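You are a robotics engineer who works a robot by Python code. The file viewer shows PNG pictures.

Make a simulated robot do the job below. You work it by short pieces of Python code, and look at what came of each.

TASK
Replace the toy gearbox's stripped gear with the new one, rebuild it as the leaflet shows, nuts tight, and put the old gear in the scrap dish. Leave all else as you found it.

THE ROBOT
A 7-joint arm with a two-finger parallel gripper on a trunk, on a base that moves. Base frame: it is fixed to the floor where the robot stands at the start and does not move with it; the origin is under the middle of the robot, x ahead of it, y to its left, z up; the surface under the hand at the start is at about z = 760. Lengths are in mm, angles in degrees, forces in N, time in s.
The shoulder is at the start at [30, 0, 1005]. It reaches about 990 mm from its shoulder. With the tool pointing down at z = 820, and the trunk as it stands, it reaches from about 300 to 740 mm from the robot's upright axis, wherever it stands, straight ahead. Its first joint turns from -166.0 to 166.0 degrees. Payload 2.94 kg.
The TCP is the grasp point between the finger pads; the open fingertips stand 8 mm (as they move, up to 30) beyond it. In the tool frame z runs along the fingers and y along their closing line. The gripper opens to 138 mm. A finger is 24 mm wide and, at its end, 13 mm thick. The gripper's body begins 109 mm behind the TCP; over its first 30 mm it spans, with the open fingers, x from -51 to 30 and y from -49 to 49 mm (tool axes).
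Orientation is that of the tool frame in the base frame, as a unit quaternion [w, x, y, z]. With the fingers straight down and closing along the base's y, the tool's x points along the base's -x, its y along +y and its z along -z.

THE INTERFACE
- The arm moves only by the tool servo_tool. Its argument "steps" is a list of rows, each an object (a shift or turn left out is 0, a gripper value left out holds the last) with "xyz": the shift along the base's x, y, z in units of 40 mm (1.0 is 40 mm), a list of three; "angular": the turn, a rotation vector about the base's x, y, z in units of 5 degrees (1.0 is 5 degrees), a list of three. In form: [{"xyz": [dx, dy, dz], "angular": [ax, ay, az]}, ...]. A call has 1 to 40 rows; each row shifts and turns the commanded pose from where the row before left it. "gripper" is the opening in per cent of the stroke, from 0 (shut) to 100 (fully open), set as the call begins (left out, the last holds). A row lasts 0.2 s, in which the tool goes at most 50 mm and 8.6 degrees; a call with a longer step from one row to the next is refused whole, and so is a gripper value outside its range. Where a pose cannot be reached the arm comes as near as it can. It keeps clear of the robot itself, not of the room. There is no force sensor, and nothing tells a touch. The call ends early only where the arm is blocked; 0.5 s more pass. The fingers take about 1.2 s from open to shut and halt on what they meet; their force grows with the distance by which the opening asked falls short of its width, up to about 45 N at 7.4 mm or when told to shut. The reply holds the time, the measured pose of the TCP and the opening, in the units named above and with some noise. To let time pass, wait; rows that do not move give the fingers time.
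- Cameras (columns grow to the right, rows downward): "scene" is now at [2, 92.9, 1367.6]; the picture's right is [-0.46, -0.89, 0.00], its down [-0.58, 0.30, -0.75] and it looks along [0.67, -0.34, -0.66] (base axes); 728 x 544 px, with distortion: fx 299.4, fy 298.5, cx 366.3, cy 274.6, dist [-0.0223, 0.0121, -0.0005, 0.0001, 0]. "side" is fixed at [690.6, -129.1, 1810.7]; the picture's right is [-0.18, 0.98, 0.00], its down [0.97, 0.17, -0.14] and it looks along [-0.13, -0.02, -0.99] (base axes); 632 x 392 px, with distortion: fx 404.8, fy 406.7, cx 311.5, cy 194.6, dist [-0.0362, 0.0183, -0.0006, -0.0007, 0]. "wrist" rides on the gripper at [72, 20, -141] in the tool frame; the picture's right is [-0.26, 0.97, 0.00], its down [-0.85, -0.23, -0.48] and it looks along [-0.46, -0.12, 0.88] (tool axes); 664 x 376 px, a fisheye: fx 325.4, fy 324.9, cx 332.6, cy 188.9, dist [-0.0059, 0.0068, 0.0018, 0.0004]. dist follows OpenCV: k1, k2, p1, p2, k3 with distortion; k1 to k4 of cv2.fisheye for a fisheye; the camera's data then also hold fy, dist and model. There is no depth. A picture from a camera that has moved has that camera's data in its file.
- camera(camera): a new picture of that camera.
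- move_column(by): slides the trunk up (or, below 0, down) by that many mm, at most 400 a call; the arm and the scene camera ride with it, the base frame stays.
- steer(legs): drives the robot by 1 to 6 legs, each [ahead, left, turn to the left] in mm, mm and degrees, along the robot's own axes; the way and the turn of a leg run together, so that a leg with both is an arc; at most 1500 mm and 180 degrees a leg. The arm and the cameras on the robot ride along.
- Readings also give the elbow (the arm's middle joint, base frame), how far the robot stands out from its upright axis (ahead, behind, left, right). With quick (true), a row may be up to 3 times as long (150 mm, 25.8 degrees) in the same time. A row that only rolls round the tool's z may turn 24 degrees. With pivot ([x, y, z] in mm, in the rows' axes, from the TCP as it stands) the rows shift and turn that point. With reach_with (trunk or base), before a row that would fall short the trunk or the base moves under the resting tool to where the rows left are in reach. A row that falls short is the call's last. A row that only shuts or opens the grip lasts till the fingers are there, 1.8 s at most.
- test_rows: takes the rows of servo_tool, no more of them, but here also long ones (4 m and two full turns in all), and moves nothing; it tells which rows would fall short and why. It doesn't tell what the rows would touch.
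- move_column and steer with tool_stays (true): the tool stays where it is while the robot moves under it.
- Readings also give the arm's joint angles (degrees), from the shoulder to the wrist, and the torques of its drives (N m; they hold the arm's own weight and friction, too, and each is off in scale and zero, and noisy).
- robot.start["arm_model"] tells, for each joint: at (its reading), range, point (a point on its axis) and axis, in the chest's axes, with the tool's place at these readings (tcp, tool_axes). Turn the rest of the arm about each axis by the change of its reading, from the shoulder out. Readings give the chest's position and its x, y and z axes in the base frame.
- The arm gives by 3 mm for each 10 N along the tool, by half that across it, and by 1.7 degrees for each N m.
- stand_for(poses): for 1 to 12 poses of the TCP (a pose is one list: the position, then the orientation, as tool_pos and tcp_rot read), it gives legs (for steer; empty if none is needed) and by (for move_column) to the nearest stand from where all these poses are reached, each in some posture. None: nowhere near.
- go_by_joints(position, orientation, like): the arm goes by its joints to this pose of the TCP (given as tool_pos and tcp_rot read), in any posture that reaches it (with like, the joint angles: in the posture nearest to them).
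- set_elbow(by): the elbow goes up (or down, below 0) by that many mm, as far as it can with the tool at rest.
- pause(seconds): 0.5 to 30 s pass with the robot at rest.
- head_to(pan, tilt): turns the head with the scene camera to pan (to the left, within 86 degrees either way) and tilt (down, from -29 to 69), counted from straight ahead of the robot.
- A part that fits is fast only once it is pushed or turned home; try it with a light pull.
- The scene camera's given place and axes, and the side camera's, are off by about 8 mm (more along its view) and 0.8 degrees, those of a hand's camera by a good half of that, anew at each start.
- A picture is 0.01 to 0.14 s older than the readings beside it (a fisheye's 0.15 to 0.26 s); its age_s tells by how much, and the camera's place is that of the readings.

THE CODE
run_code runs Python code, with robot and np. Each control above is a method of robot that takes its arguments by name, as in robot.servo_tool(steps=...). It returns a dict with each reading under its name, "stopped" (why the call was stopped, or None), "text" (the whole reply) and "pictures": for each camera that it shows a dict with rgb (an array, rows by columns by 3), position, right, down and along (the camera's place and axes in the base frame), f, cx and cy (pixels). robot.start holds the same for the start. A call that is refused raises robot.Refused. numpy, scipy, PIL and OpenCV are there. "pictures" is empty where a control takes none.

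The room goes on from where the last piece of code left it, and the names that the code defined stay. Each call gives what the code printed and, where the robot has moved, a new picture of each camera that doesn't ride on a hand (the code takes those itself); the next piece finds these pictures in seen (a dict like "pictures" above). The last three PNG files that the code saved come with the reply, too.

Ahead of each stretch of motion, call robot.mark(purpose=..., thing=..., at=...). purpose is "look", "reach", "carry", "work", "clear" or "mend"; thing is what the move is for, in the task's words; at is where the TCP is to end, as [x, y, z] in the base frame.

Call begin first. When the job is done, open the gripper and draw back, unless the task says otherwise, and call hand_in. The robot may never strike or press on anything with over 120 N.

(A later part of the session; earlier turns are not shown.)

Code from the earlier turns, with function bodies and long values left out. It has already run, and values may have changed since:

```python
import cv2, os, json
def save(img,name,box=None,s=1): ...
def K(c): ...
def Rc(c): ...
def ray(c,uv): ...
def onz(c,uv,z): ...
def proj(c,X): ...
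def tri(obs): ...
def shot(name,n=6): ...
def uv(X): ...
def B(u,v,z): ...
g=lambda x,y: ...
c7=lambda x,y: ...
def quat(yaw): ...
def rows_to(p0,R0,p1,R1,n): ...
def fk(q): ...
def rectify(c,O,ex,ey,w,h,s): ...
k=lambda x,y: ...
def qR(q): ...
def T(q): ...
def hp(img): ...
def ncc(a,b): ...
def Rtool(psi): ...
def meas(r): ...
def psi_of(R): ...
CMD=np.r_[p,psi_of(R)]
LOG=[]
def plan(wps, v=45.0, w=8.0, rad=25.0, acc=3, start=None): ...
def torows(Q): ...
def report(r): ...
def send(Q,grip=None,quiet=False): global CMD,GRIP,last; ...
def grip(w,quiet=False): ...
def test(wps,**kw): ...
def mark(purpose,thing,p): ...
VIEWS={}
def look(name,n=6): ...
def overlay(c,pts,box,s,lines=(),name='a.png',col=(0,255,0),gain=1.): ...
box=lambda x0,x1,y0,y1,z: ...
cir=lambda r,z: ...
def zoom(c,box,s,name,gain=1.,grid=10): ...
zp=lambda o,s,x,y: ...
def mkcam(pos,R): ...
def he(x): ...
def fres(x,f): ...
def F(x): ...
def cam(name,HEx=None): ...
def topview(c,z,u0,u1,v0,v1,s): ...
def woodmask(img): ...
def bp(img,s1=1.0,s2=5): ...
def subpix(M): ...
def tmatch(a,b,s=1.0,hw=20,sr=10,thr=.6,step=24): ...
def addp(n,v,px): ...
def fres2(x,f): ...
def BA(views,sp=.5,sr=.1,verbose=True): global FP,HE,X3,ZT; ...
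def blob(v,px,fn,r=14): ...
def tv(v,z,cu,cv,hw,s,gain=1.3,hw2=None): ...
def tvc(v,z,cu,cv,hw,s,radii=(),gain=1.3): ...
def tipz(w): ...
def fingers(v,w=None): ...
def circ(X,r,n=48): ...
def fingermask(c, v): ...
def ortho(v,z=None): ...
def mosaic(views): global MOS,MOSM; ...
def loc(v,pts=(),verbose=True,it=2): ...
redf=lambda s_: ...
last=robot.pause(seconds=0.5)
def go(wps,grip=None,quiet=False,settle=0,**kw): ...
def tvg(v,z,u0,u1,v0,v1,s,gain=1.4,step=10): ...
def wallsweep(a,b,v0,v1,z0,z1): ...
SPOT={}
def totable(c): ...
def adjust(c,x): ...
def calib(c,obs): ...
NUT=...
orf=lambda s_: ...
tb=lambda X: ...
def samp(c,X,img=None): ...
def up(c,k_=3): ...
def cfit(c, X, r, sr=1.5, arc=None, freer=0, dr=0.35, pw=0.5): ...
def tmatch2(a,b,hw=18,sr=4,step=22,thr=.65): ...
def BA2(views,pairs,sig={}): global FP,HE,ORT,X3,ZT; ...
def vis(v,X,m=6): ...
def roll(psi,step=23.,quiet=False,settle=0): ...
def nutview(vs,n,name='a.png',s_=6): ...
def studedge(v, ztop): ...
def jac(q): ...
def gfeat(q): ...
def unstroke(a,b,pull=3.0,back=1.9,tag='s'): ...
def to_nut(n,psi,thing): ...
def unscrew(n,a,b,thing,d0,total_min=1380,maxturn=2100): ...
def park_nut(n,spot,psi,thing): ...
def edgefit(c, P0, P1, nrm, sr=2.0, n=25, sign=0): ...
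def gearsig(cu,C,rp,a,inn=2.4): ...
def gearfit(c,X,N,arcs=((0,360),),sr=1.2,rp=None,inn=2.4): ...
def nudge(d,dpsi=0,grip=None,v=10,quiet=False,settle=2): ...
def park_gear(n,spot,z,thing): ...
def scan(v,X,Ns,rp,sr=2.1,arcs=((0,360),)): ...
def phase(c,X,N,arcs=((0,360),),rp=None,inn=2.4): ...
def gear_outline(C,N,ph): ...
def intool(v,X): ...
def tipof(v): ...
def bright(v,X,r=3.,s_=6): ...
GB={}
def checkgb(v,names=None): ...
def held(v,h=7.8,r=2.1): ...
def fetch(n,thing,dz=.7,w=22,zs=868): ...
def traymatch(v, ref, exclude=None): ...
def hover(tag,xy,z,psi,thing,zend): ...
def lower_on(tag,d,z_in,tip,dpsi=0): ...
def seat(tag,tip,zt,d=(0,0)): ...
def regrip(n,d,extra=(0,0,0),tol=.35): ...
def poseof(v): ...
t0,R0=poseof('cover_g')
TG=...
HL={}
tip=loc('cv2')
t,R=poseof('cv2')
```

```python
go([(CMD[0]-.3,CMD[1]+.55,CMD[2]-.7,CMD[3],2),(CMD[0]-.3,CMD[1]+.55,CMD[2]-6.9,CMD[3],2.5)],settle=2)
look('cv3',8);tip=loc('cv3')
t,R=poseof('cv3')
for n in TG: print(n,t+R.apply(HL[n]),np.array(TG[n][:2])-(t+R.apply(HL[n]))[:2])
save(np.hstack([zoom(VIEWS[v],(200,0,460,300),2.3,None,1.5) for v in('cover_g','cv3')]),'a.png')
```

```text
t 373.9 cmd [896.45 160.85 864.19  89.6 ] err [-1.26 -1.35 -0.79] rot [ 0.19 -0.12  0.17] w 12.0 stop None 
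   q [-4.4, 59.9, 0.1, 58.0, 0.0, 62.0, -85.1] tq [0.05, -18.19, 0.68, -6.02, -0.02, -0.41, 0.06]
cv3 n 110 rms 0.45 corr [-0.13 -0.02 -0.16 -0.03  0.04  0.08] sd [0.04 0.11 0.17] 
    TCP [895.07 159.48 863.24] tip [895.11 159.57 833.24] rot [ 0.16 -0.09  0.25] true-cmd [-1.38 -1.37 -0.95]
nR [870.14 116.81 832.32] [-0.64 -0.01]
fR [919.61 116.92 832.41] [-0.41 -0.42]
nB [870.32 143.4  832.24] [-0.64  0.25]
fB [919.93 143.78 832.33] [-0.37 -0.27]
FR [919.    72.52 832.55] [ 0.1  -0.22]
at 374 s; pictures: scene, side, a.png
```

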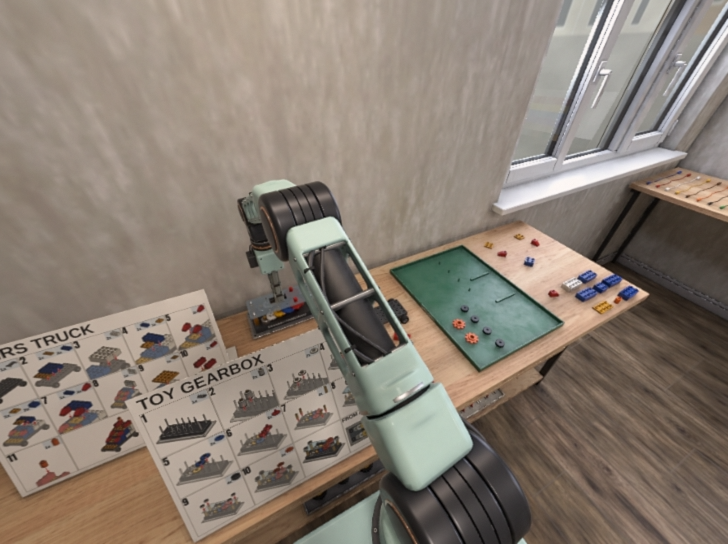

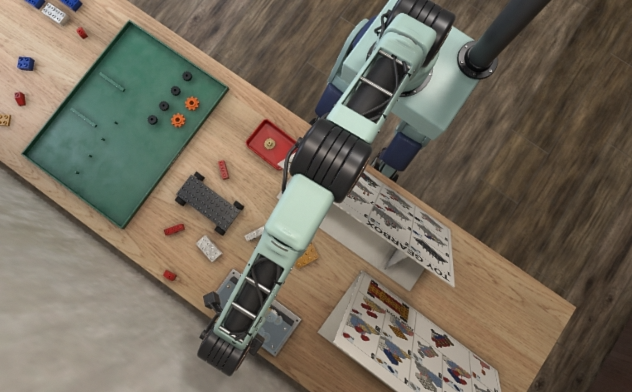

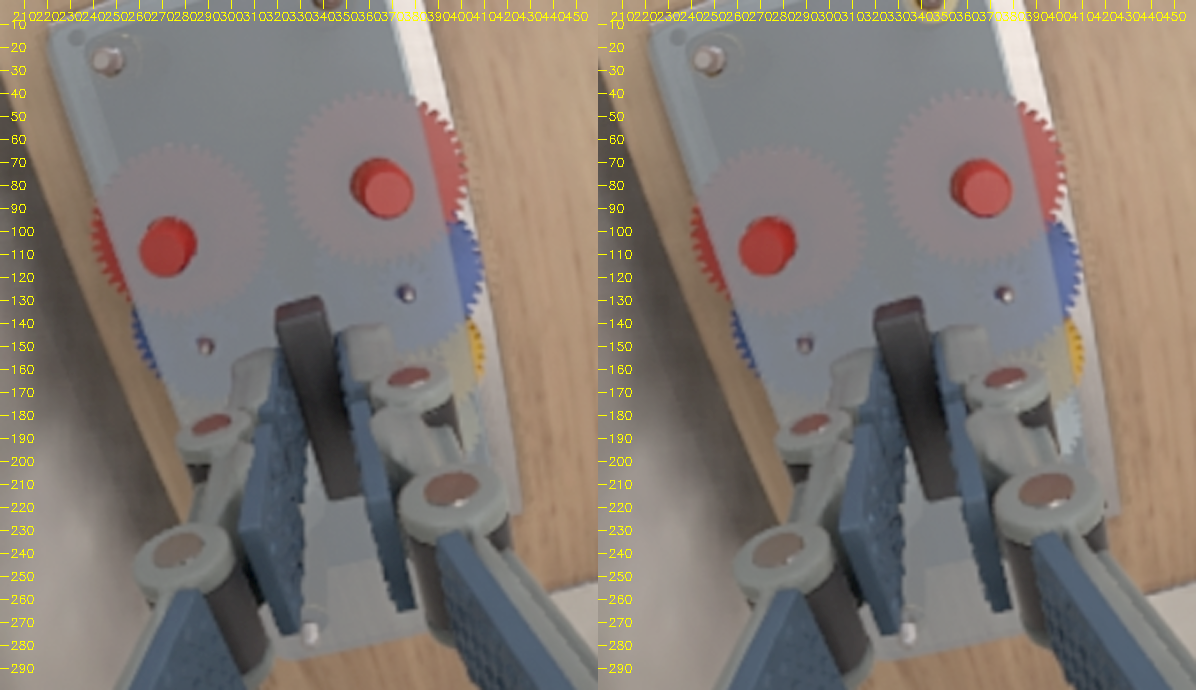

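```python
print(NUT)
for i,(k,x) in enumerate(LOG):
    if k[0]>855 and (abs(k[1]-73)<8 or abs(k[1]-239)<8) and k[2]<885:
        print(i,np.round(k,1),x['gripper_width'],x['joint torques'],x['joint angles'][6],x['joint angles'][2])
```

```text
0.01, -0.05, 0.13] 160.8 -29.8
34 [ 869.2   73.3  867.4 -180. ] 24.6 [-1.6, -17.87, -1.53, -5.38, 0.46, 0.14, 0.0] 161.0 -29.9
35 [ 869.2   73.3  870.4 -180. ] 24.6 [-1.09, -19.96, -1.72, -6.19, 0.59, 0.08, 0.0] 160.9 -29.9
36 [869.2  73.3 870.4 180. ] 24.6 [-1.04, -19.33, 7.33, -5.23, 0.32, -0.73, 0.02] -161.1 43.0
37 [869.2  73.3 868.5 180. ] 32.1 [0.22, -17.58, 5.17, -4.61, -0.02, -0.1, 0.14] -161.1 42.9
38 [ 869.2   73.3  868.5 -180. ] 32.1 [0.02, -17.53, -2.94, -5.37, -0.13, -0.08, -0.01] 161.2 -30.4
39 [ 869.2   73.3  868.5 -180. ] 24.4 [-1.44, -17.9, -2.09, -5.31, 0.32, 0.16, 0.1] 161.2 -30.4
40 [ 869.2   73.3  871.5 -180. ] 24.4 [-0.81, -20.86, -2.86, -6.28, 0.2, 0.28, 0.0] 161.1 -30.4
41 [869.2  73.3 871.5 180. ] 24.4 [-0.07, -17.76, 5.01, -4.72, -0.08, -0.08, 0.13] -161.5 42.5
45 [ 918.9   73.5  865.  -108. ] 32.9 [0.42, -19.7, -1.49, -5.81, -0.05, 0.03, 0.0] 97.3 -19.8
46 [ 920.2   73.1  866.  -108. ] 24.2 [0.87, -21.6, -1.7, -7.01, 0.02, 0.24, 0.02] 97.3 -19.8
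47 [920.2  73.1 866.  135. ] 24.2 [-1.78, -21.85, 4.54, -7.41, 0.51, -0.37, -0.03] -129.0 22.4
48 [920.2  73.1 867.  135. ] 31.9 [0.15, -19.66, 2.61, -5.61, -0.03, -0.06, 0.12] -129.1 22.5
49 [ 920.2   73.1  867.  -108. ] 31.9 [0.3, -19.28, -1.4, -5.81, 0.02, 0.01, 0.11] 97.5 -19.5
50 [ 920.2   73.1  867.  -108. ] 24.4 [-0.6, -18.0, -1.42, -5.11, -0.08, -0.26, 0.15] 97.7 -19.5
51 [920.2  73.1 867.  135. ] 24.4 [-2.9, -17.06, 3.76, -5.05, 0.56, -0.02, -0.03] -128.9 22.5
52 [920.2  73.1 867.6 135. ] 32.2 [0.31, -19.56, 2.78, -5.85, -0.01, -0.04, 0.15] -128.7 22.5
53 [ 920.2   73.1  867.6 -108. ] 31.8 [-0.05, -19.3, -1.21, -5.64, -0.1, -0.08, 0.01] 97.8 -19.5
54 [ 920.2   73.1  867.6 -108. ] 23.9 [0.35, -19.73, -1.46, -5.86, -0.03, -0.44, 0.01] 97.7 -19.4
55 [920.2  73.1 867.6 135. ] 23.9 [-1.26, -19.55, 4.14, -5.42, 0.52, -0.1, 0.04] -128.9 22.5
56 [920.2  73.1 868.3 135. ] 32.5 [-0.28, -19.04, 2.7, -5.98, -0.02, 0.1, 0.14] -129.0 22.6
57 [ 920.2   73.1  868.3 -108. ] 31.7 [0.17, -19.58, -1.2, -5.69, 0.0, 0.03, 0.12] 97.5 -19.2
58 [ 920.2   73.1  868.3 -108. ] 24.5 [0.72, -19.42, -1.22, -6.09, 0.02, -0.1, -0.02] 97.7 -19.2
59 [920.2  73.1 868.3 135. ] 24.5 [-1.83, -19.62, 4.37, -5.62, 0.59, -0.23, 0.0] -128.9 22.7
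60 [920.2  73.1 869.  135. ] 32.0 [0.39, -18.9, 2.74, -6.03, -0.03, 0.07, 0.12] -129.0 22.9
61 [ 920.2   73.1  869.  -108. ] 32.0 [-0.16, -19.05, -1.46, -6.18, -0.03, 0.05, 0.04] 97.8 -19.4
62 [ 920.2   73.1  869.  -108. ] 24.2 [0.56, -19.52, -1.74, -6.7, -0.13, -0.7, 0.1] 97.5 -19.3
63 [920.2  73.1 869.  135. ] 24.2 [-1.55, -17.67, 4.04, -5.16, 0.49, 0.37, 0.04] -129.0 22.5
64 [920.2  73.1 869.7 135. ] 32.4 [0.3, -18.95, 2.69, -6.04, -0.03, 0.1, 0.12] -129.0 22.5
65 [ 920.2   73.1  869.7 -108. ] 32.4 [0.16, -19.78, -1.15, -5.8, -0.06, -0.09, 0.01] 97.7 -19.5
66 [ 920.2   73.1  869.7 -108. ] 24.2 [0.38, -19.47, -1.37, -6.11, -0.05, -0.13, 0.06] 97.7 -19.4
67 [ 920.2   73.1  872.2 -108. ] 24.2 [-0.15, -21.64, -1.69, -6.47, -0.12, -0.06, -0.02] 97.6 -19.4
68 [920.2  73.1 872.2 135. ] 24.2 [-0.19, -18.08, 3.25, -5.37, 0.27, 0.06, 0.12] -129.1 22.5
71 [ 917.7  240.3  865.4 -108. ] 32.9 [-0.26, -19.96, -1.95, -5.56, 0.02, -0.08, 0.02] 109.2 -27.4
72 [ 919.7  241.5  863.8 -108. ] 24.4 [-0.41, -19.26, -1.41, -5.88, 0.27, -1.02, -0.01] 110.1 -27.4
73 [919.7 241.5 863.8 135. ] 24.4 [-0.48, -19.46, 2.29, -6.59, 0.22, -1.47, -0.02] -120.1 10.0
74 [919.7 241.5 864.8 135. ] 31.8 [0.65, -20.15, 1.75, -6.01, 0.01, -0.07, 0.0] -120.3 10.2
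75 [ 919.7  241.5  864.8 -108. ] 31.8 [-0.04, -19.5, -1.84, -5.78, -0.02, 0.02, -0.03] 110.2 -27.7
76 [ 919.7  241.5  864.8 -108. ] 24.4 [0.55, -19.92, -2.4, -6.01, -0.2, -0.57, 0.05] 110.2 -27.7
77 [919.7 241.5 864.8 135. ] 24.4 [-0.8, -20.19, 2.42, -7.14, 0.12, -1.15, 0.02] -120.4 9.5
78 [919.7 241.5 865.4 135. ] 31.8 [0.3, -19.51, 1.4, -6.16, -0.05, 0.03, 0.06] -120.3 9.6
79 [ 919.7  241.5  865.4 -108. ] 31.8 [0.02, -19.99, -1.95, -5.52, 0.01, -0.08, -0.02] 110.2 -27.7
80 [ 919.7  241.5  865.4 -108. ] 24.5 [0.43, -20.03, -2.05, -5.55, -0.04, -0.51, -0.01] 110.2 -27.7
81 [919.7 241.5 865.4 135. ] 24.5 [-2.38, -19.16, 2.87, -6.46, 0.44, -0.32, 0.05] -120.6 9.3
82 [919.7 241.5 866.1 135. ] 32.1 [0.25, -19.51, 1.36, -6.21, -0.03, 0.02, 0.1] -120.6 9.3
83 [ 919.7  241.5  866.1 -108. ] 32.1 [0.03, -20.02, -1.77, -5.46, -0.05, -0.08, -0.03] 110.1 -27.9
84 [ 919.7  241.5  866.1 -108. ] 24.2 [0.09, -19.97, -2.15, -5.59, -0.09, -0.28, -0.02] 110.0 -27.9
85 [919.7 241.5 866.1 135. ] 24.2 [-2.18, -19.96, 3.4, -6.27, 0.73, -0.18, 0.02] -120.5 9.2
86 [919.7 241.5 866.8 135. ] 31.9 [0.63, -20.09, 1.6, -6.02, 0.0, -0.08, 0.14] -120.6 9.4
87 [ 919.7  241.5  866.8 -108. ] 31.9 [-0.01, -19.37, -1.98, -5.86, 0.02, 0.06, 0.03] 110.2 -28.0
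88 [ 919.7  241.5  866.8 -108. ] 24.4 [0.93, -19.91, -2.21, -6.24, -0.14, -0.48, 0.04] 110.0 -27.9
89 [919.7 241.5 866.8 135. ] 24.4 [-2.94, -19.21, 2.85, -5.47, 0.75, -0.07, 0.03] -120.7 8.8
90 [919.7 241.5 867.5 135. ] 32.3 [0.4, -19.49, 1.27, -6.31, -0.05, 0.11, 0.1] -120.9 9.0
91 [ 919.7  241.5  867.5 -108. ] 32.3 [0.23, -19.85, -1.78, -5.61, -0.02, -0.03, 0.15] 109.8 -28.2
92 [ 919.7  241.5  867.5 -108. ] 24.4 [-0.1, -20.03, -2.13, -5.42, -0.1, -0.16, 0.03] 110.0 -28.2
93 [ 919.7  241.5  870.  -108. ] 24.4 [1.22, -22.69, -2.73, -7.24, -0.17, -0.45, 0.11] 110.0 -28.1
94 [919.7 241.5 870.  135. ] 24.4 [-0.18, -18.85, 1.88, -5.4, 0.05, -0.34, 0.05] -120.7 9.4
97 [868.  240.2 864.9 -14. ] 33.0 [0.54, -18.4, -2.02, -5.57, -0.01, -0.02, 0.1] 14.0 -23.4
98 [869.7 240.1 863.5 -14. ] 24.6 [1.22, -18.01, -2.38, -5.97, -0.17, -0.28, 0.06] 14.0 -23.4
99 [869.7 240.1 863.5 196. ] 24.6 [0.82, -16.71, 2.66, -5.16, -0.25, -0.48, 0.06] -172.5 22.1
100 [869.7 240.1 864.4 196. ] 31.9 [-0.03, -18.45, 2.99, -5.53, 0.02, -0.01, 0.12] -172.5 23.3
101 [869.7 240.1 864.4 -14. ] 31.9 [-0.12, -17.83, -1.37, -5.92, -0.04, 0.12, 0.05] 17.2 -17.4
102 [869.7 240.1 864.4 -14. ] 24.7 [0.44, -18.44, -1.57, -5.95, -0.08, 0.05, 0.1] 17.2 -17.3
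103 [869.7 240.1 864.4 196. ] 24.7 [0.44, -17.09, 3.3, -5.21, -0.2, -0.08, 0.02] -170.7 26.1
104 [869.7 240.1 865.  196. ] 32.3 [0.07, -18.47, 3.35, -5.47, -0.03, -0.02, 0.11] -170.7 26.1
105 [869.7 240.1 865.  -14. ] 32.3 [-0.2, -18.48, -1.48, -5.5, -0.07, 0.03, -0.03] 16.6 -18.3
106 [869.7 240.1 865.  -14. ] 24.5 [1.59, -18.85, -1.86, -5.65, -0.15, -0.11, 0.0] 16.6 -18.2
107 [869.7 240.1 865.  196. ] 24.5 [0.57, -17.99, 3.44, -5.75, -0.07, 0.01, 0.12] -171.1 25.6
108 [869.7 240.1 865.6 196. ] 32.1 [0.2, -18.15, 3.5, -5.57, 0.01, 0.01, 0.12] -171.1 25.6
109 [869.7 240.1 865.6 -14. ] 32.1 [0.39, -17.86, -1.29, -5.8, -0.07, 0.1, -0.02] 17.5 -16.9
110 [869.7 240.1 865.6 -14. ] 24.4 [0.32, -18.62, -0.94, -5.99, 0.19, 0.04, 0.04] 17.5 -16.9
111 [869.7 240.1 865.6 196. ] 24.4 [0.36, -17.25, 3.05, -4.93, -0.2, -0.17, 0.03] -170.6 26.2
112 [869.7 240.1 866.1 196. ] 31.8 [0.14, -18.55, 3.48, -5.39, 0.0, -0.01, 0.11] -170.7 26.1
113 [869.7 240.1 866.1 -14. ] 31.8 [-0.17, -18.64, -1.56, -5.72, 0.01, -0.06, 0.06] 17.1 -17.8
114 [869.7 240.1 866.1 -14. ] 24.6 [1.37, -17.87, -1.9, -5.68, -0.33, 0.32, 0.01] 16.7 -17.7
115 [869.7 240.1 866.1 196. ] 24.6 [1.99, -18.02, 2.79, -6.2, -0.46, -0.19, 0.09] -171.2 25.6
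116 [869.7 240.1 866.7 196. ] 32.4 [0.12, -18.4, 3.38, -5.41, 0.02, -0.04, 0.14] -170.8 25.4
117 [869.7 240.1 866.7 -14. ] 32.4 [0.42, -18.68, -1.28, -5.54, -0.02, -0.08, 0.01] 17.3 -17.1
118 [869.7 240.1 866.7 -14. ] 24.5 [0.15, -18.42, -1.23, -5.77, 0.02, -0.07, 0.02] 17.3 -17.0
119 [869.7 240.1 866.7 196. ] 24.5 [0.58, -17.25, 3.07, -5.04, -0.16, -0.09, -0.03] -170.7 26.5
120 [869.7 240.1 867.3 196. ] 32.1 [0.02, -18.56, 3.56, -5.48, -0.06, -0.03, 0.12] -170.8 26.4
121 [869.7 240.1 867.3 -14. ] 32.1 [0.31, -17.89, -1.89, -5.66, -0.14, 0.08, 0.11] 16.8 -18.3
122 [869.7 240.1 867.3 -14. ] 24.5 [0.2, -18.46, -1.85, -5.87, -0.15, 0.05, 0.01] 16.9 -18.3
123 [869.7 240.1 869.8 -14. ] 24.5 [0.02, -21.51, -2.07, -6.69, -0.15, 0.17, 0.08] 16.9 -18.3
124 [869.7 240.1 869.8 196. ] 24.5 [0.1, -18.27, 2.92, -5.38, -0.09, 0.02, 0.12] -171.6 25.2
at 374 s; pictures: none, as the robot has not moved
```

```python
print(NUT)
for i,(k,x) in enumerate(LOG[:45]):
    if i>=18: print(i,np.round(k,1),x['gripper_width'],x['joint torques'],x['joint angles'][6],x.get('time'))
print(last.keys()); print(last['text'])
print([ (v,VIEWS[v]['w']) for v in VIEWS if v[:2] in('NR','FR','FL','NL') or v[0]=='n'])
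print({k:(s['cmd'],s['p']) for k,s in SPOT.items()})
```

```text
{'NR': array([869.32,  71.32, 846.1 ]), 'FR': array([919.2,  71.6, 846.1]), 'NL': array([939.4, 255. , 846.1]), 'FL': array([917.41, 239.02, 846.1 ])}
18 [ 869.2   73.3  865.1 -150. ] 24.3 [-0.28, -17.64, -1.19, -5.63, 0.24, 0.49, -0.03] 134.0 None
19 [ 869.2   73.3  865.1 -148. ] 24.3 [-0.11, -17.96, -1.87, -5.6, -0.06, 0.2, -0.17] 132.3 None
20 [ 869.2   73.3  865.1 -140. ] 24.3 [-0.95, -18.95, -1.1, -6.64, 0.23, -0.02, -0.01] 125.5 None
21 [869.2  73.3 865.1 160. ] 24.3 [-1.43, -17.84, 6.58, -5.39, 0.2, -0.61, 0.07] -142.3 None
22 [869.2  73.3 865.1 160. ] 32.0 [0.3, -17.38, 4.98, -4.98, -0.05, 0.01, 0.12] -142.4 None
23 [ 869.2   73.3  865.1 -180. ] 32.0 [0.09, -17.2, -2.73, -5.38, 0.04, -0.09, 0.14] 160.7 None
24 [ 869.2   73.3  865.1 -180. ] 24.4 [-1.12, -18.0, -2.48, -5.46, 0.24, 0.11, 0.05] 160.9 None
25 [ 869.2   73.3  868.1 -180. ] 24.4 [-0.03, -21.07, -2.77, -6.37, 0.27, 0.29, -0.02] 160.8 None
26 [869.2  73.3 868.1 180. ] 24.4 [-0.93, -20.02, 6.65, -5.12, 0.2, 0.36, -0.03] -160.5 None
27 [869.2  73.3 866.3 180. ] 32.4 [0.46, -17.19, 5.43, -4.7, -0.02, 0.01, 0.05] -160.5 None
28 [ 869.2   73.3  866.3 -180. ] 32.0 [0.94, -17.81, -3.02, -4.99, 0.02, -0.11, 0.11] 160.7 None
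29 [ 869.2   73.3  866.3 -180. ] 24.2 [-1.63, -18.34, -1.63, -5.43, 0.51, 0.19, 0.1] 160.9 None
30 [ 869.2   73.3  869.3 -180. ] 24.2 [-2.29, -20.69, -2.27, -5.98, 0.48, 0.7, -0.02] 160.8 None
31 [869.2  73.3 869.3 180. ] 24.2 [-0.95, -19.93, 8.08, -6.14, 0.21, -0.76, 0.05] -160.8 None
32 [869.2  73.3 867.4 180. ] 32.5 [0.09, -17.46, 5.38, -4.74, -0.02, -0.01, 0.09] -160.7 None
33 [ 869.2   73.3  867.4 -180. ] 32.5 [-0.47, -18.05, -3.01, -5.23, 0.01, -0.05, 0.13] 160.8 None
34 [ 869.2   73.3  867.4 -180. ] 24.6 [-1.6, -17.87, -1.53, -5.38, 0.46, 0.14, 0.0] 161.0 None
35 [ 869.2   73.3  870.4 -180. ] 24.6 [-1.09, -19.96, -1.72, -6.19, 0.59, 0.08, 0.0] 160.9 None
36 [869.2  73.3 870.4 180. ] 24.6 [-1.04, -19.33, 7.33, -5.23, 0.32, -0.73, 0.02] -161.1 None
37 [869.2  73.3 868.5 180. ] 32.1 [0.22, -17.58, 5.17, -4.61, -0.02, -0.1, 0.14] -161.1 None
38 [ 869.2   73.3  868.5 -180. ] 32.1 [0.02, -17.53, -2.94, -5.37, -0.13, -0.08, -0.01] 161.2 None
39 [ 869.2   73.3  868.5 -180. ] 24.4 [-1.44, -17.9, -2.09, -5.31, 0.32, 0.16, 0.1] 161.2 None
40 [ 869.2   73.3  871.5 -180. ] 24.4 [-0.81, -20.86, -2.86, -6.28, 0.2, 0.28, 0.0] 161.1 None
41 [869.2  73.3 871.5 180. ] 24.4 [-0.07, -17.76, 5.01, -4.72, -0.08, -0.08, 0.13] -161.5 None
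42 [869.2  73.3 893.5 180. ] 24.4 [0.51, -17.68, 5.29, -5.16, -0.04, 0.11, -0.02] -161.8 None
43 [ 505.  -362.   795.3   40. ] 24.4 [0.88, -14.28, 1.58, -3.91, -0.08, -0.46, -0.02] -90.3 None
44 [ 505.  -362.   796.1   40. ] 32.9 [-0.02, -16.38, 1.98, -4.33, -0.07, -0.02, 0.09] -90.3 None
dict_keys(['stopped', 'text', 'time_s', 'tool_pos', 'tcp_rot', 'gripper_width', 'joint angles', 'joint torques', 'elbow', "joints allow a turn about the tool's z of", 'trunk travel left (down, up)', 'robot x, y, heading', 'stands out', 'chest position', 'chest axes', 'head pan, tilt', 'pictures'])
time_s: 373.9
tool_pos: [877.7, -237.6, 863.4]
tcp_rot: [0.002, -0.534, 0.846, 0.0]
gripper_width: 12.0
joint angles: [-4.4, 59.9, 0.1, 58.0, 0.0, 62.0, -85.1]
joint torques: [0.05, -18.19, 0.68, -6.02, -0.02, -0.41, 0.06]
elbow: [572.7, -121.9, 1268.4]
joints allow a turn about the tool's z of: [280.0, -100.0]
trunk travel left (down, up): [-339.0, 115.0]
robot x, y, heading: [240.0, 3.7, -25.1]
stands out: [730.0, 283.0, 283.0, 283.0]
chest position: [237.2, 3.7, 1117.8]
chest axes: [[0.9068, -0.4215, 0.0004], [0.4215, 0.9068, 0.0001], [-0.0003, 0.0001, 1.0]]
head pan, tilt: [-27.2, 41.0]
[('n1', 33.0), ('n2', 24.3), ('n3', 24.3), ('n4', 24.4), ('n5', 24.4), ('n6', 24.2), ('n7', 24.6), ('n8', 24.4), ('n9', 24.4), ('NR_set', 24.4), ('FR_0', 32.9), ('FR_1', 24.2), ('FR_e', 24.2), ('FR_set', 24.2), ('FL_0', 32.9), ('FL_1', 24.4), ('FL_e', 24.4), ('FL_set', 24.4), ('NL_0', 33.0), ('NL_1', 24.6), ('NL_e', 24.5), ('NL_set', 24.5), ('new0', 21.4), ('new_g', 10.7)]
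{'wheelN': (array([ 555. , -305. ,  798.5,   40. ]), array([ 554.61, -305.51,  800.3 ])), 'wheelF': (array([ 615. , -305. ,  799.8,    0. ]), array([ 616.2 , -305.98,  803.2 ])), 'NR': (array([ 505. , -362. ,  795.3,   40. ]), array([ 504.15, -362.15,  795.4 ])), 'FR': (array([ 555. , -362. ,  795.3,   60. ]), array([ 552.8 , -363.08,  799.6 ])), 'FL': (array([ 605. , -362. ,  795.3,   50. ]), array([ 604.18, -361.85,  796.2 ])), 'NL': (array([ 655. , -362. ,  793.8,   70. ]), array([ 653.84, -363.3 ,  794.6 ])), 'cover': (array([ 585. , -436. ,  796.3,    0. ]), array([ 586.51, -435.74,  799.1 ])), 'red': (array([ 675. , -305. ,  804.3,  -90. ]), array([ 675.38, -305.82,  806.3 ])), 'blue': (array([ 735. , -305. ,  798.3,  -86. ]), array([ 735.67, -306.58,  799.1 ])), 'yellow': (array([ 718. , -366. ,  798.4,  -86. ]), array([ 717.66, -366.15,  799.4 ]))}
at 374 s; pictures: none, as the robot has not moved
```

```python
STUD={'NR':np.array([869.42,72.5]),'NL':np.array([870.2,239.05]),'FR':np.array([919.1,72.3]),'FL':np.array([920.0,238.8])}
def torq(n=8):
    T=[robot.camera(camera='wrist') for _ in range(n)]
    return np.mean([t['joint torques'] for t in T],0),np.mean([t['gripper_width'] for t in T])
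def fetch_nut(n,thing,dz=2.5,psi=None,w=33,lift=True):
    S=SPOT[n]['cmd'].copy(); p0=CMD.copy()
    if psi is not None: S[3]=psi
    mark('reach',thing,S[:3]); dp=S[3]-p0[3]
    wp=[(p0[0],p0[1],max(p0[2]+8,888),p0[3],20)] if lift else []
    wp+=[(p0[0]-14,p0[1]-12,912,p0[3]+np.sign(dp)*min(6,abs(dp)))]
    if p0[1]>150: wp.append((790,-20,912,p0[3]+dp*.45))
    wp+=[(S[0]+10,S[1]+12,865,S[3]-np.sign(dp)*min(6,abs(dp))),(S[0],S[1],S[2]+22,S[3],25),(S[0],S[1],S[2]+dz,S[3],10)]
    go(wp,grip=w,settle=2,rad=40,w=8.4)
    look(n+'_f',8)
mark('clear','cover',(896,161,885))
nudge([0,0,.8],grip=18,settle=1,quiet=True)
look('cv4',8);loc('cv4')
nudge([0,0,20],v=20,settle=0,quiet=True)
fetch_nut('FR','far right nut',lift=False)
d=traymatch('FR_f','FR_set')
save(np.hstack([zoom(VIEWS[v],(280,100,400,210),5,None,1.5) for v in('FR_set','FR_f')]),'a.png')
save(np.hstack([zoom(VIEWS[v],(200,0,460,300),2.3,None,1.5) for v in('c1','cv4')]),'b.png')
```

```text
cv4 n 108 rms 0.49 corr [ 0.99 -0.02 -0.64 -0.   -0.01  0.08] sd [0.04 0.11 0.17] 
    TCP [896.05 159.31 863.16] tip [896.11 159.41 833.16] rot [ 0.19 -0.13  0.25] true-cmd [-0.4  -1.54 -1.83]
t 380.3 cmd [ 555.  -362.   797.8   60. ] err [-1.32 -1.78 -3.3 ] rot [-0.01 -0.16  0.16] w 32.7 stop None 
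   q [52.5, 52.9, -6.4, 86.5, 7.9, 41.0, -122.2] tq [-0.04, -16.92, -0.23, -4.65, -0.07, -0.08, 0.04]
FR_f vs FR_set n 61 inl 58 tip shift [ 0.51 -0.31 -4.55] sd [0.04 0.04 0.05]
at 380 s; pictures: scene, side, a.png, b.png
```

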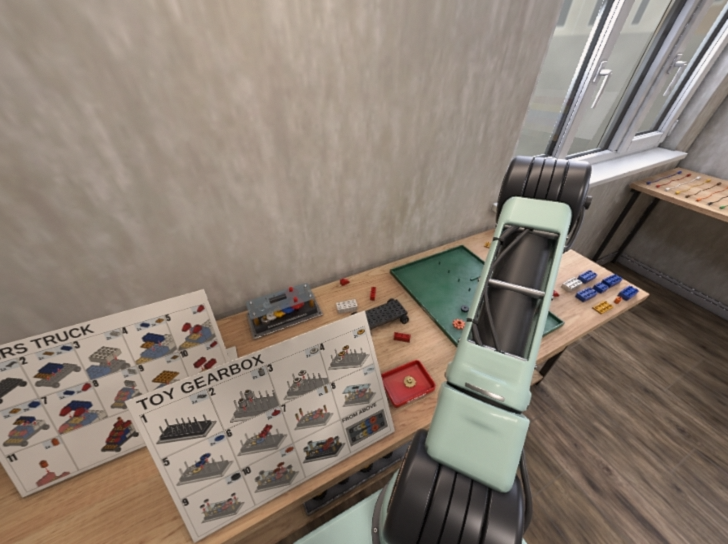

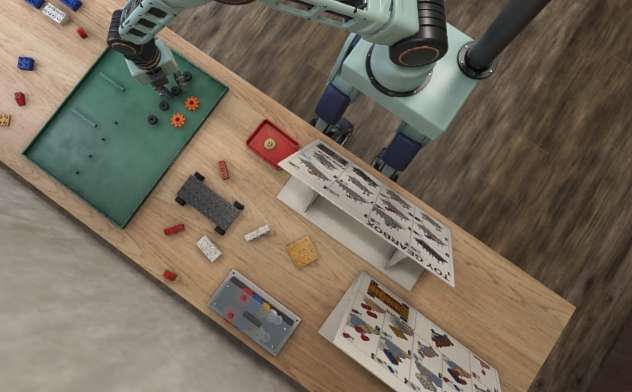

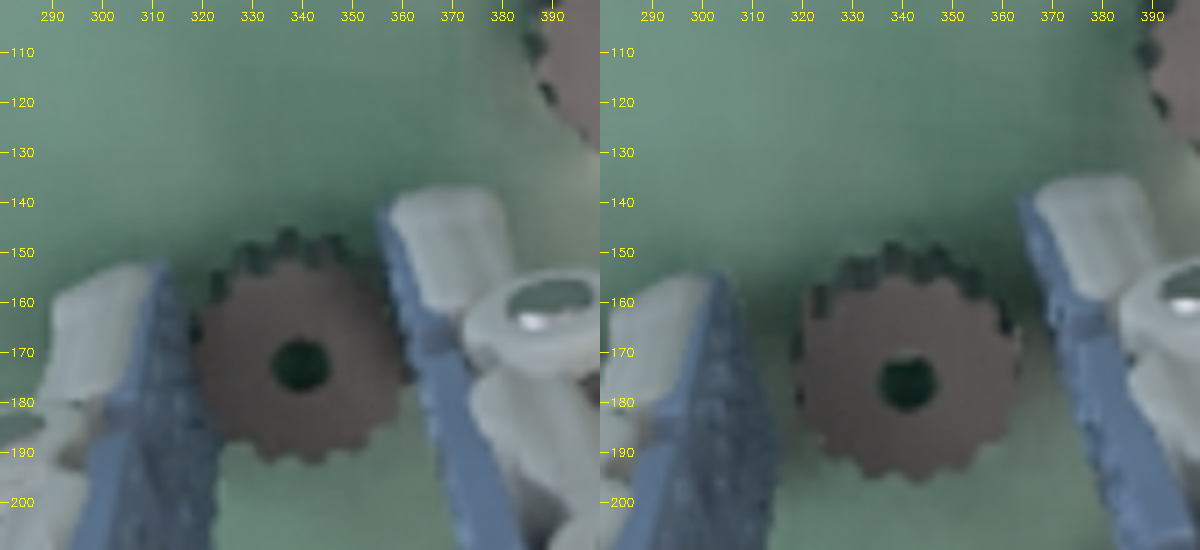

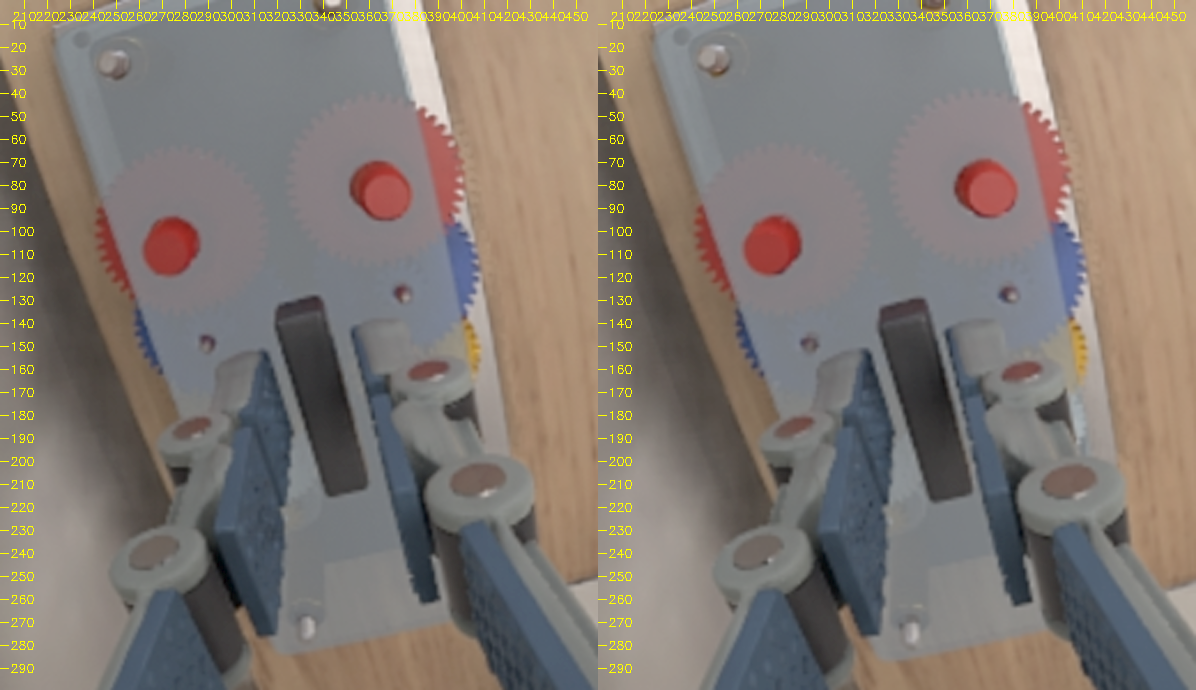

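```python
def hole_ray(v,h):
    t=tipof(v);Y,_=cfit(v,t+[0,0,h],3.,sr=2.1);return Y
def h_from(v,XY,h0):
    Y=hole_ray(v,h0);c=cam(v);C=np.array(c['position'] if 'position' in c and 'P' not in c else c['P']) if False else None
    px=proj(c,Y);A,B=onz(c,px,Y[2]),onz(c,px,Y[2]+1);A=np.ravel(A);B=np.ravel(B);g=(B-A)[:2]
    s=(XY-A[:2])@g/(g@g);return Y[2]+s,np.linalg.norm(A[:2]+s*g-XY)
for v in('FR_1','FR_e'): print(v,tipof(v),VIEWS[v]['cmd'])
Ys=hole_ray('FR_set',10.4);print('set',Ys-tipof('FR_set'),hole_ray('FR_e',10.4)-tipof('FR_e'))
zt,e=h_from('FR_f',Ys[:2],13.5);print('top above tip now',zt-tipof('FR_f')[2],e,'xy off',Ys[:2]-tipof('FR_f')[:2])
```

```text
FR_1 [918.86  71.86 834.57] [ 920.2   73.1  866.  -108. ]
FR_e [919.89  72.66 845.17] [920.2   73.1  872.25 135.  ]
set [-0.03  0.09 10.4 ] [-0.14  0.   10.4 ]
top above tip now 14.954512820567857 0.045365028203061285 xy off [-0.54  0.4 ]
at 380 s; pictures: none, as the robot has not moved
```

```python
def take_nut(n,h_now,h_want=10.5):
    t=tipof(n+'_f');Y=hole_ray(n+'_f',h_now);e=np.r_[(Y-t)[:2],h_now-h_want];print('nudge',e)
    if np.linalg.norm(e*[1,1,.5])>.5: nudge(e,settle=0,quiet=True)
    grip(0,quiet=True);look(n+'_g2',8);dd=traymatch(n+'_g2',n+'_f');h=h_now-dd[2]
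    print('w',last['gripper_width'],'h',h,'off',hole_ray(n+'_g2',h)-tipof(n+'_g2'));return h
def carry_nut(n,psi,thing,h,off=(0,0,0)):
    X=STUD[n];mark('carry',thing,(*X,869));p0=CMD.copy();dp=psi-p0[3]
    t=np.r_[X,845.5+13.8-h+30]-np.array(off)
    wp=[(p0[0],p0[1],p0[2]+14,p0[3],15),(p0[0]+8,p0[1]+10,868,p0[3]+np.sign(dp)*min(8,abs(dp)))]
    if X[1]>150: wp.append((790,-20,915,p0[3]+dp*.8))
    wp+=[(t[0]-4,t[1]-4,910,psi),(*t,psi,15)]
    go(wp,settle=2,rad=35,w=8.4)
    look(n+'_h',8);tip=loc(n+'_h');checkgb(n+'_h');H=hole_ray(n+'_h',h);print('hole',H,'rel',H-tip,'need',X-H[:2]);return tip,H
h=take_nut('FR',13.5)
if 23<last['gripper_width']<26:
    tip,H=carry_nut('FR',135,'far right nut',h,(-.5,-.5,0))
    save(VIEWS['FR_h']['rgb'],'a.png');save(zoom(VIEWS['FR_h'],(260,90,440,240),5,None,1.5),'b.png')
```

```text
nudge [-0.1   0.96  3.  ]
FR_g2 vs FR_f n 65 inl 61 tip shift [-0.92  1.17  2.65] sd [0.03 0.03 0.06]
w 24.4 h 10.845566158161091 off [ 0.13  0.08 10.85]
t 386.0 cmd [919.6   72.8  878.45 135.  ] err [-2.01 -1.8  -1.35] rot [-0.06 -0.34  0.04] w 24.4 stop None 
   q [7.3, 63.8, 10.2, 48.9, -9.8, 67.7, -133.8] tq [0.11, -19.47, 1.46, -6.01, -0.08, -0.1, 0.12]
FR_h n 54 rms 0.82 corr [-0.25  0.04 -0.95  0.27  0.12 -0.05] sd [0.05 0.15 0.15] 
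    TCP [917.33  71.04 876.15] tip [917.45  71.14 846.15] rot [ 0.21 -0.22 -0.01] true-cmd [-2.27 -1.76 -2.31]
   gearbox marks []
hole [917.26  71.68 856.99] rel [-0.18  0.54 10.85] need [1.84 0.62]
at 386 s; pictures: scene, side, a.png, b.png
```

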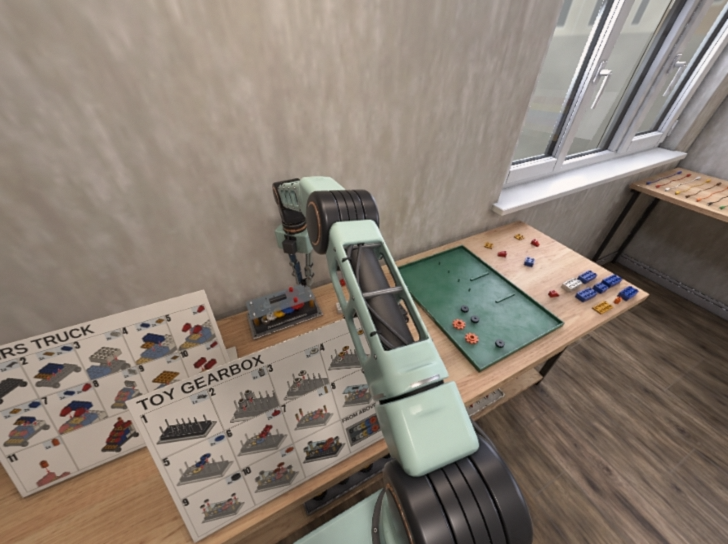

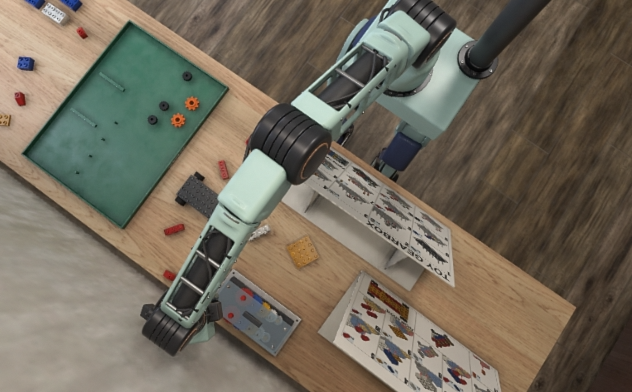

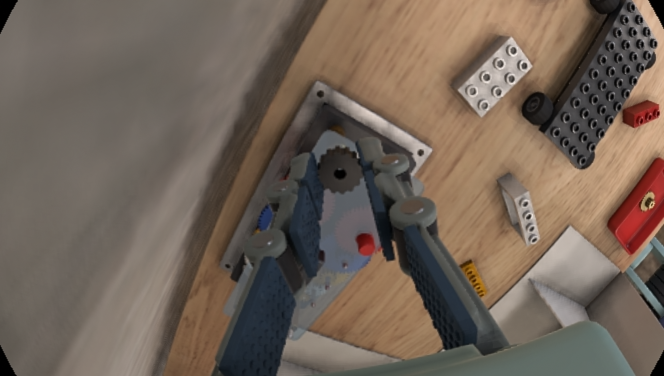

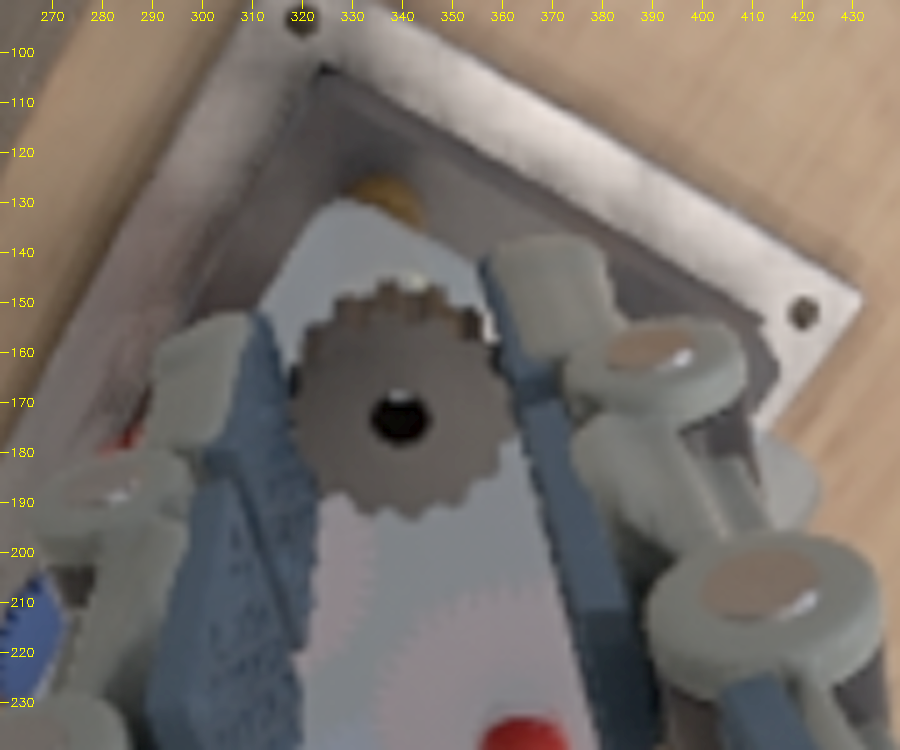

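```python
MK={'hNR':((846.8,56.3,769.7),2.2),'hFR':((941.5,56,769.7),2.2),'hNL':((847.5,254.8,769.7),2.2),'hFL':((942.2,254.8,769.7),2.2),'nR':((869.5,116.8,843.9),4.7),'fR':((919.2,116.5,843.9),4.7)}
print(GB)
for v in('r3','k3','cv3','cv4','FR_h'):
    o=[]
    for n,(X,r) in MK.items():
        X=np.array(X,float)
        if vis(v,X,5): Y,rr=cfit(v,X,r,sr=1.8,freer=.3);o.append((n,np.round((Y-X)[:2],2).tolist(),round(float(rr),2)))
    print(v,o)
```

```text
{'pW': array([870.09, 194.28, 835.03]), 'pY': array([869.88, 170.48, 835.44]), 'pB': array([869.7 , 143.75, 835.42]), 'pR': array([869.5 , 116.35, 832.52]), 'fW': array([919.68, 194.31, 835.72]), 'fY': array([919.64, 170.29, 835.51]), 'fB': array([919.56, 143.51, 835.61]), 'sNR': array([869.42,  72.52, 841.17]), 'sNL': array([870.19, 238.92, 839.53])}
r3 [('hFR', [1.04, 0.77], 1.26), ('nR', [-0.01, 0.08], 4.66), ('fR', [-0.08, 0.1], 4.58)]
k3 [('nR', [2.82, -4.87], 4.79)]
cv3 [('hFR', [-0.21, -0.01], 2.72), ('nR', [-0.32, 0.28], 5.2), ('fR', [-0.02, -0.47], 5.09)]
cv4 [('hFR', [-0.32, 0.01], 2.8), ('nR', [-0.64, 0.04], 5.13), ('fR', [-0.25, -0.62], 5.2)]
FR_h [('hFR', [0.13, -0.37], 2.56), ('nR', [0.17, -0.63], 4.82)]
at 386 s; pictures: none, as the robot has not moved
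```

```python
ims=[]
for n in('FR','FL','NR','NL'):
    X=np.r_[STUD[n],840.7];row=[]
    for v in VIEWS:
        if v in('r3','k3','k0','k1','r0','r1','cv3','cv4','cv2','cover_g','c1','red_g','red_up','blue_g','blue_up','yellow_g','yellow_up') and 'pf' in VIEWS[v] and vis(v,X,6):
            Y,rr=cfit(v,X,2.2,sr=1.5,freer=.3);row.append((v,np.round((Y-X)[:2],2).tolist(),round(float(rr),1)))
            if n in('FR','FL'): 
                im=topview(cam(v),840.7,X[0]-7,X[0]+7,X[1]-7,X[1]+7,12).copy();cv2.circle(im,(84,84),27,(0,255,0),1);cv2.putText(im,n+v,(2,12),0,.4,(255,255,0));ims.append(im)
    print(n,row)
while len(ims)%6: ims.append(ims[0]*0)
save(np.vstack([np.hstack(ims[i:i+6]) for i in range(0,len(ims),6)]),'a.png')
```

```text
FR [('c1', [-0.7, -0.58], 1.9), ('cover_g', [-0.36, -0.18], 1.7), ('cv2', [-0.4, -0.33], 1.7), ('cv3', [-0.37, -0.2], 1.7), ('cv4', [-0.45, -0.3], 1.8)]
FL [('yellow_g', [0.12, -0.1], 1.8), ('yellow_up', [-1.14, -0.05], 3.1)]
NR [('k3', [-0.01, -0.17], 1.8), ('r3', [0.01, -0.24], 1.7)]
NL [('yellow_g', [0.15, -0.05], 1.8), ('yellow_up', [0.11, 0.07], 1.8)]
at 386 s; pictures: a.png
```

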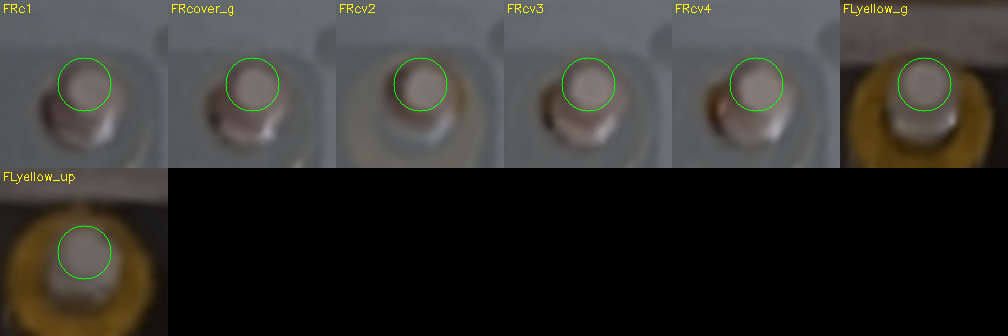

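```python
STUD['FR']=np.array([918.9,72.1])
T0,_=torq();print('free',T0)
go([(CMD[0]+1.5,CMD[1]+.65,CMD[2]-.8,135,3),(CMD[0]+1.5,CMD[1]+.65,CMD[2]-4.6,135,3)],settle=2)
look('FR_a',8);tip=loc('FR_a');print('dT',torq()[0]-T0)
save(zoom(VIEWS['FR_a'],(260,90,440,240),5,None,1.5),'b.png')
```

```text
Traceback (most recent call last):
  File "code122", line 2, in <module>
    T0,_=torq();print('free',T0)
         ~~~~^^
  File "code117", line 4, in torq
    return np.mean([t['joint torques'] for t in T],0),np.mean([t['gripper_width'] for t in T])
                    ~^^^^^^^^^^^^^^^^^
KeyError: 'joint torques'
at 386 s; pictures: none, as the robot has not moved
```

```python
r=robot.camera(camera='wrist');print(r.keys(),r['text'])
r=robot.test_rows(steps=[{'xyz':[0,0,0]}]);print(r.keys(),r['text'])
```

```text
dict_keys(['stopped', 'text', 'taken', 'pictures']) taken
dict_keys(['stopped', 'text', 'every row is in reach', 'pictures']) every row is in reach
at 386 s; pictures: scene, side
```

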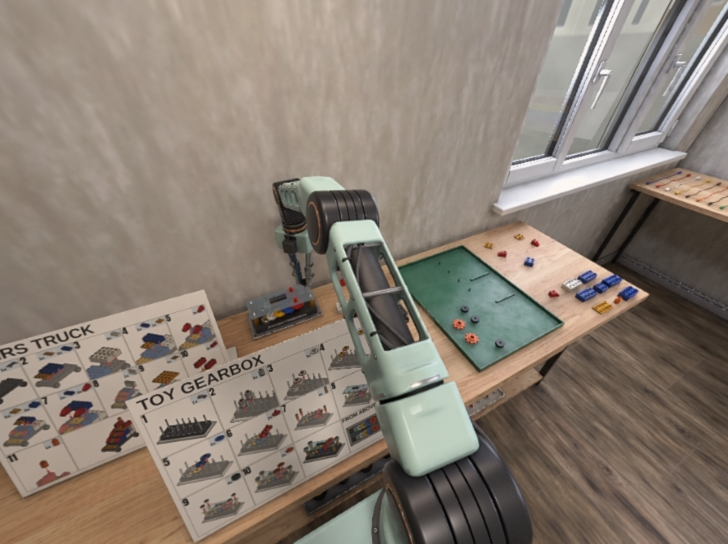

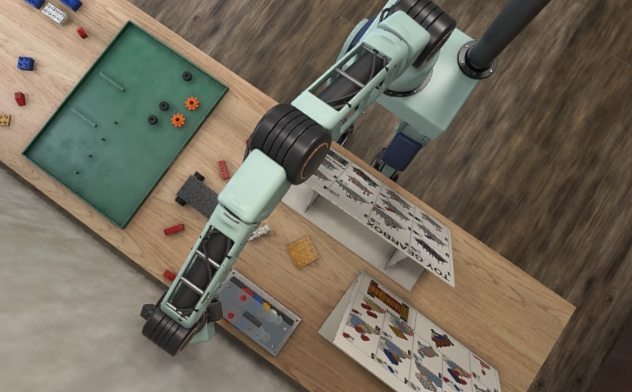

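```python
def torq(n=2):
    T=[last]+[robot.pause(seconds=.5) for _ in range(n)]
    return np.mean([t['joint torques'] for t in T],0)
go([(CMD[0]+1.5,CMD[1]+.65,CMD[2]-.8,135,3),(CMD[0]+1.5,CMD[1]+.65,CMD[2]-4.6,135,3)],settle=2)
look('FR_a',8);tip=loc('FR_a')
save(zoom(VIEWS['FR_a'],(260,90,440,240),5,None,1.5),'b.png')
```

```text
t 386.9 cmd [921.1   73.45 873.85 135.  ] err [-0.98 -1.04 -3.05] rot [-0.06 -0.34  0.04] w 24.4 stop None 
   q [7.1, 64.7, 10.1, 47.9, -9.9, 67.8, -133.8] tq [0.32, -19.54, 1.83, -5.9, 0.07, -0.06, 0.08]
FR_a n 54 rms 0.73 corr [-0.53 -0.54  0.99  0.2   0.15 -0.07] sd [0.05 0.14 0.15] 
    TCP [919.59  71.88 871.79] tip [919.69  71.95 841.79] rot [ 0.14 -0.19 -0.03] true-cmd [-1.51 -1.57 -2.06]
at 387 s; pictures: scene, side, b.png
```

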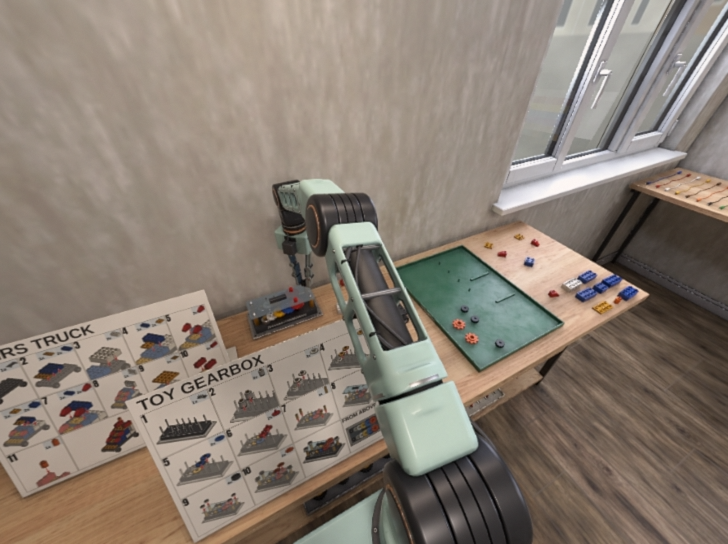

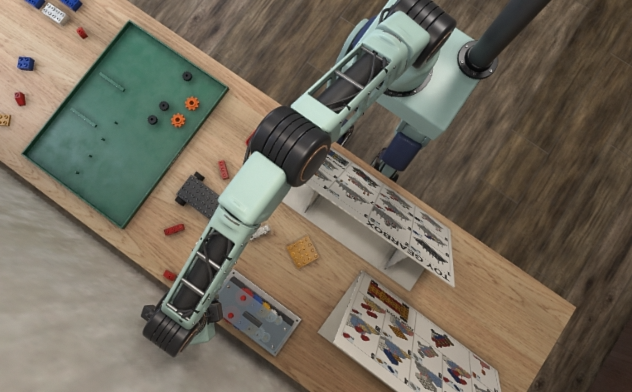

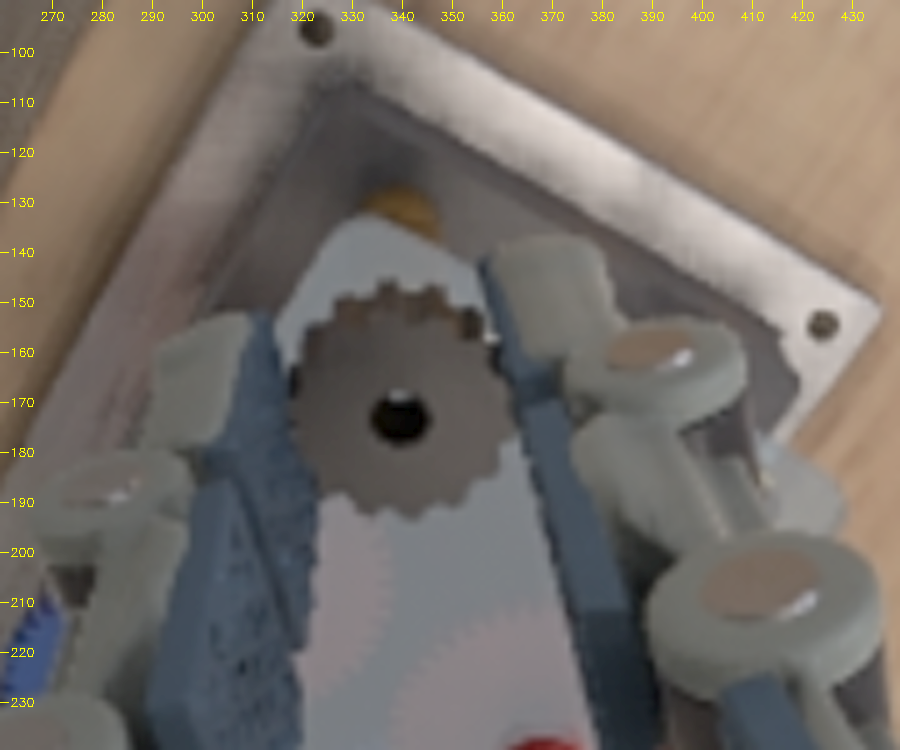

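```python
go([(CMD[0]-.6,CMD[1],CMD[2]-3.6,135,2)],settle=2)
look('FR_b',8);tip=loc('FR_b')
```

```text
t 387.8 cmd [920.5   73.45 870.25 135.  ] err [-0.58 -2.24  0.05] rot [-0.06 -0.34 -0.05] w 24.4 stop None 
   q [7.2, 64.7, 10.1, 48.3, -9.9, 67.3, -133.7] tq [-1.17, -17.78, 2.12, -4.78, 0.34, 0.45, 0.11]
FR_b n 54 rms 0.69 corr [-0.81 -0.08 -0.62  0.24 -0.03 -0.01] sd [0.05 0.14 0.15] 
    TCP [919.11  71.13 869.68] tip [919.3   71.22 839.68] rot [ 0.18 -0.37 -0.06] true-cmd [-1.39 -2.32 -0.57]
at 388 s; pictures: scene, side
```

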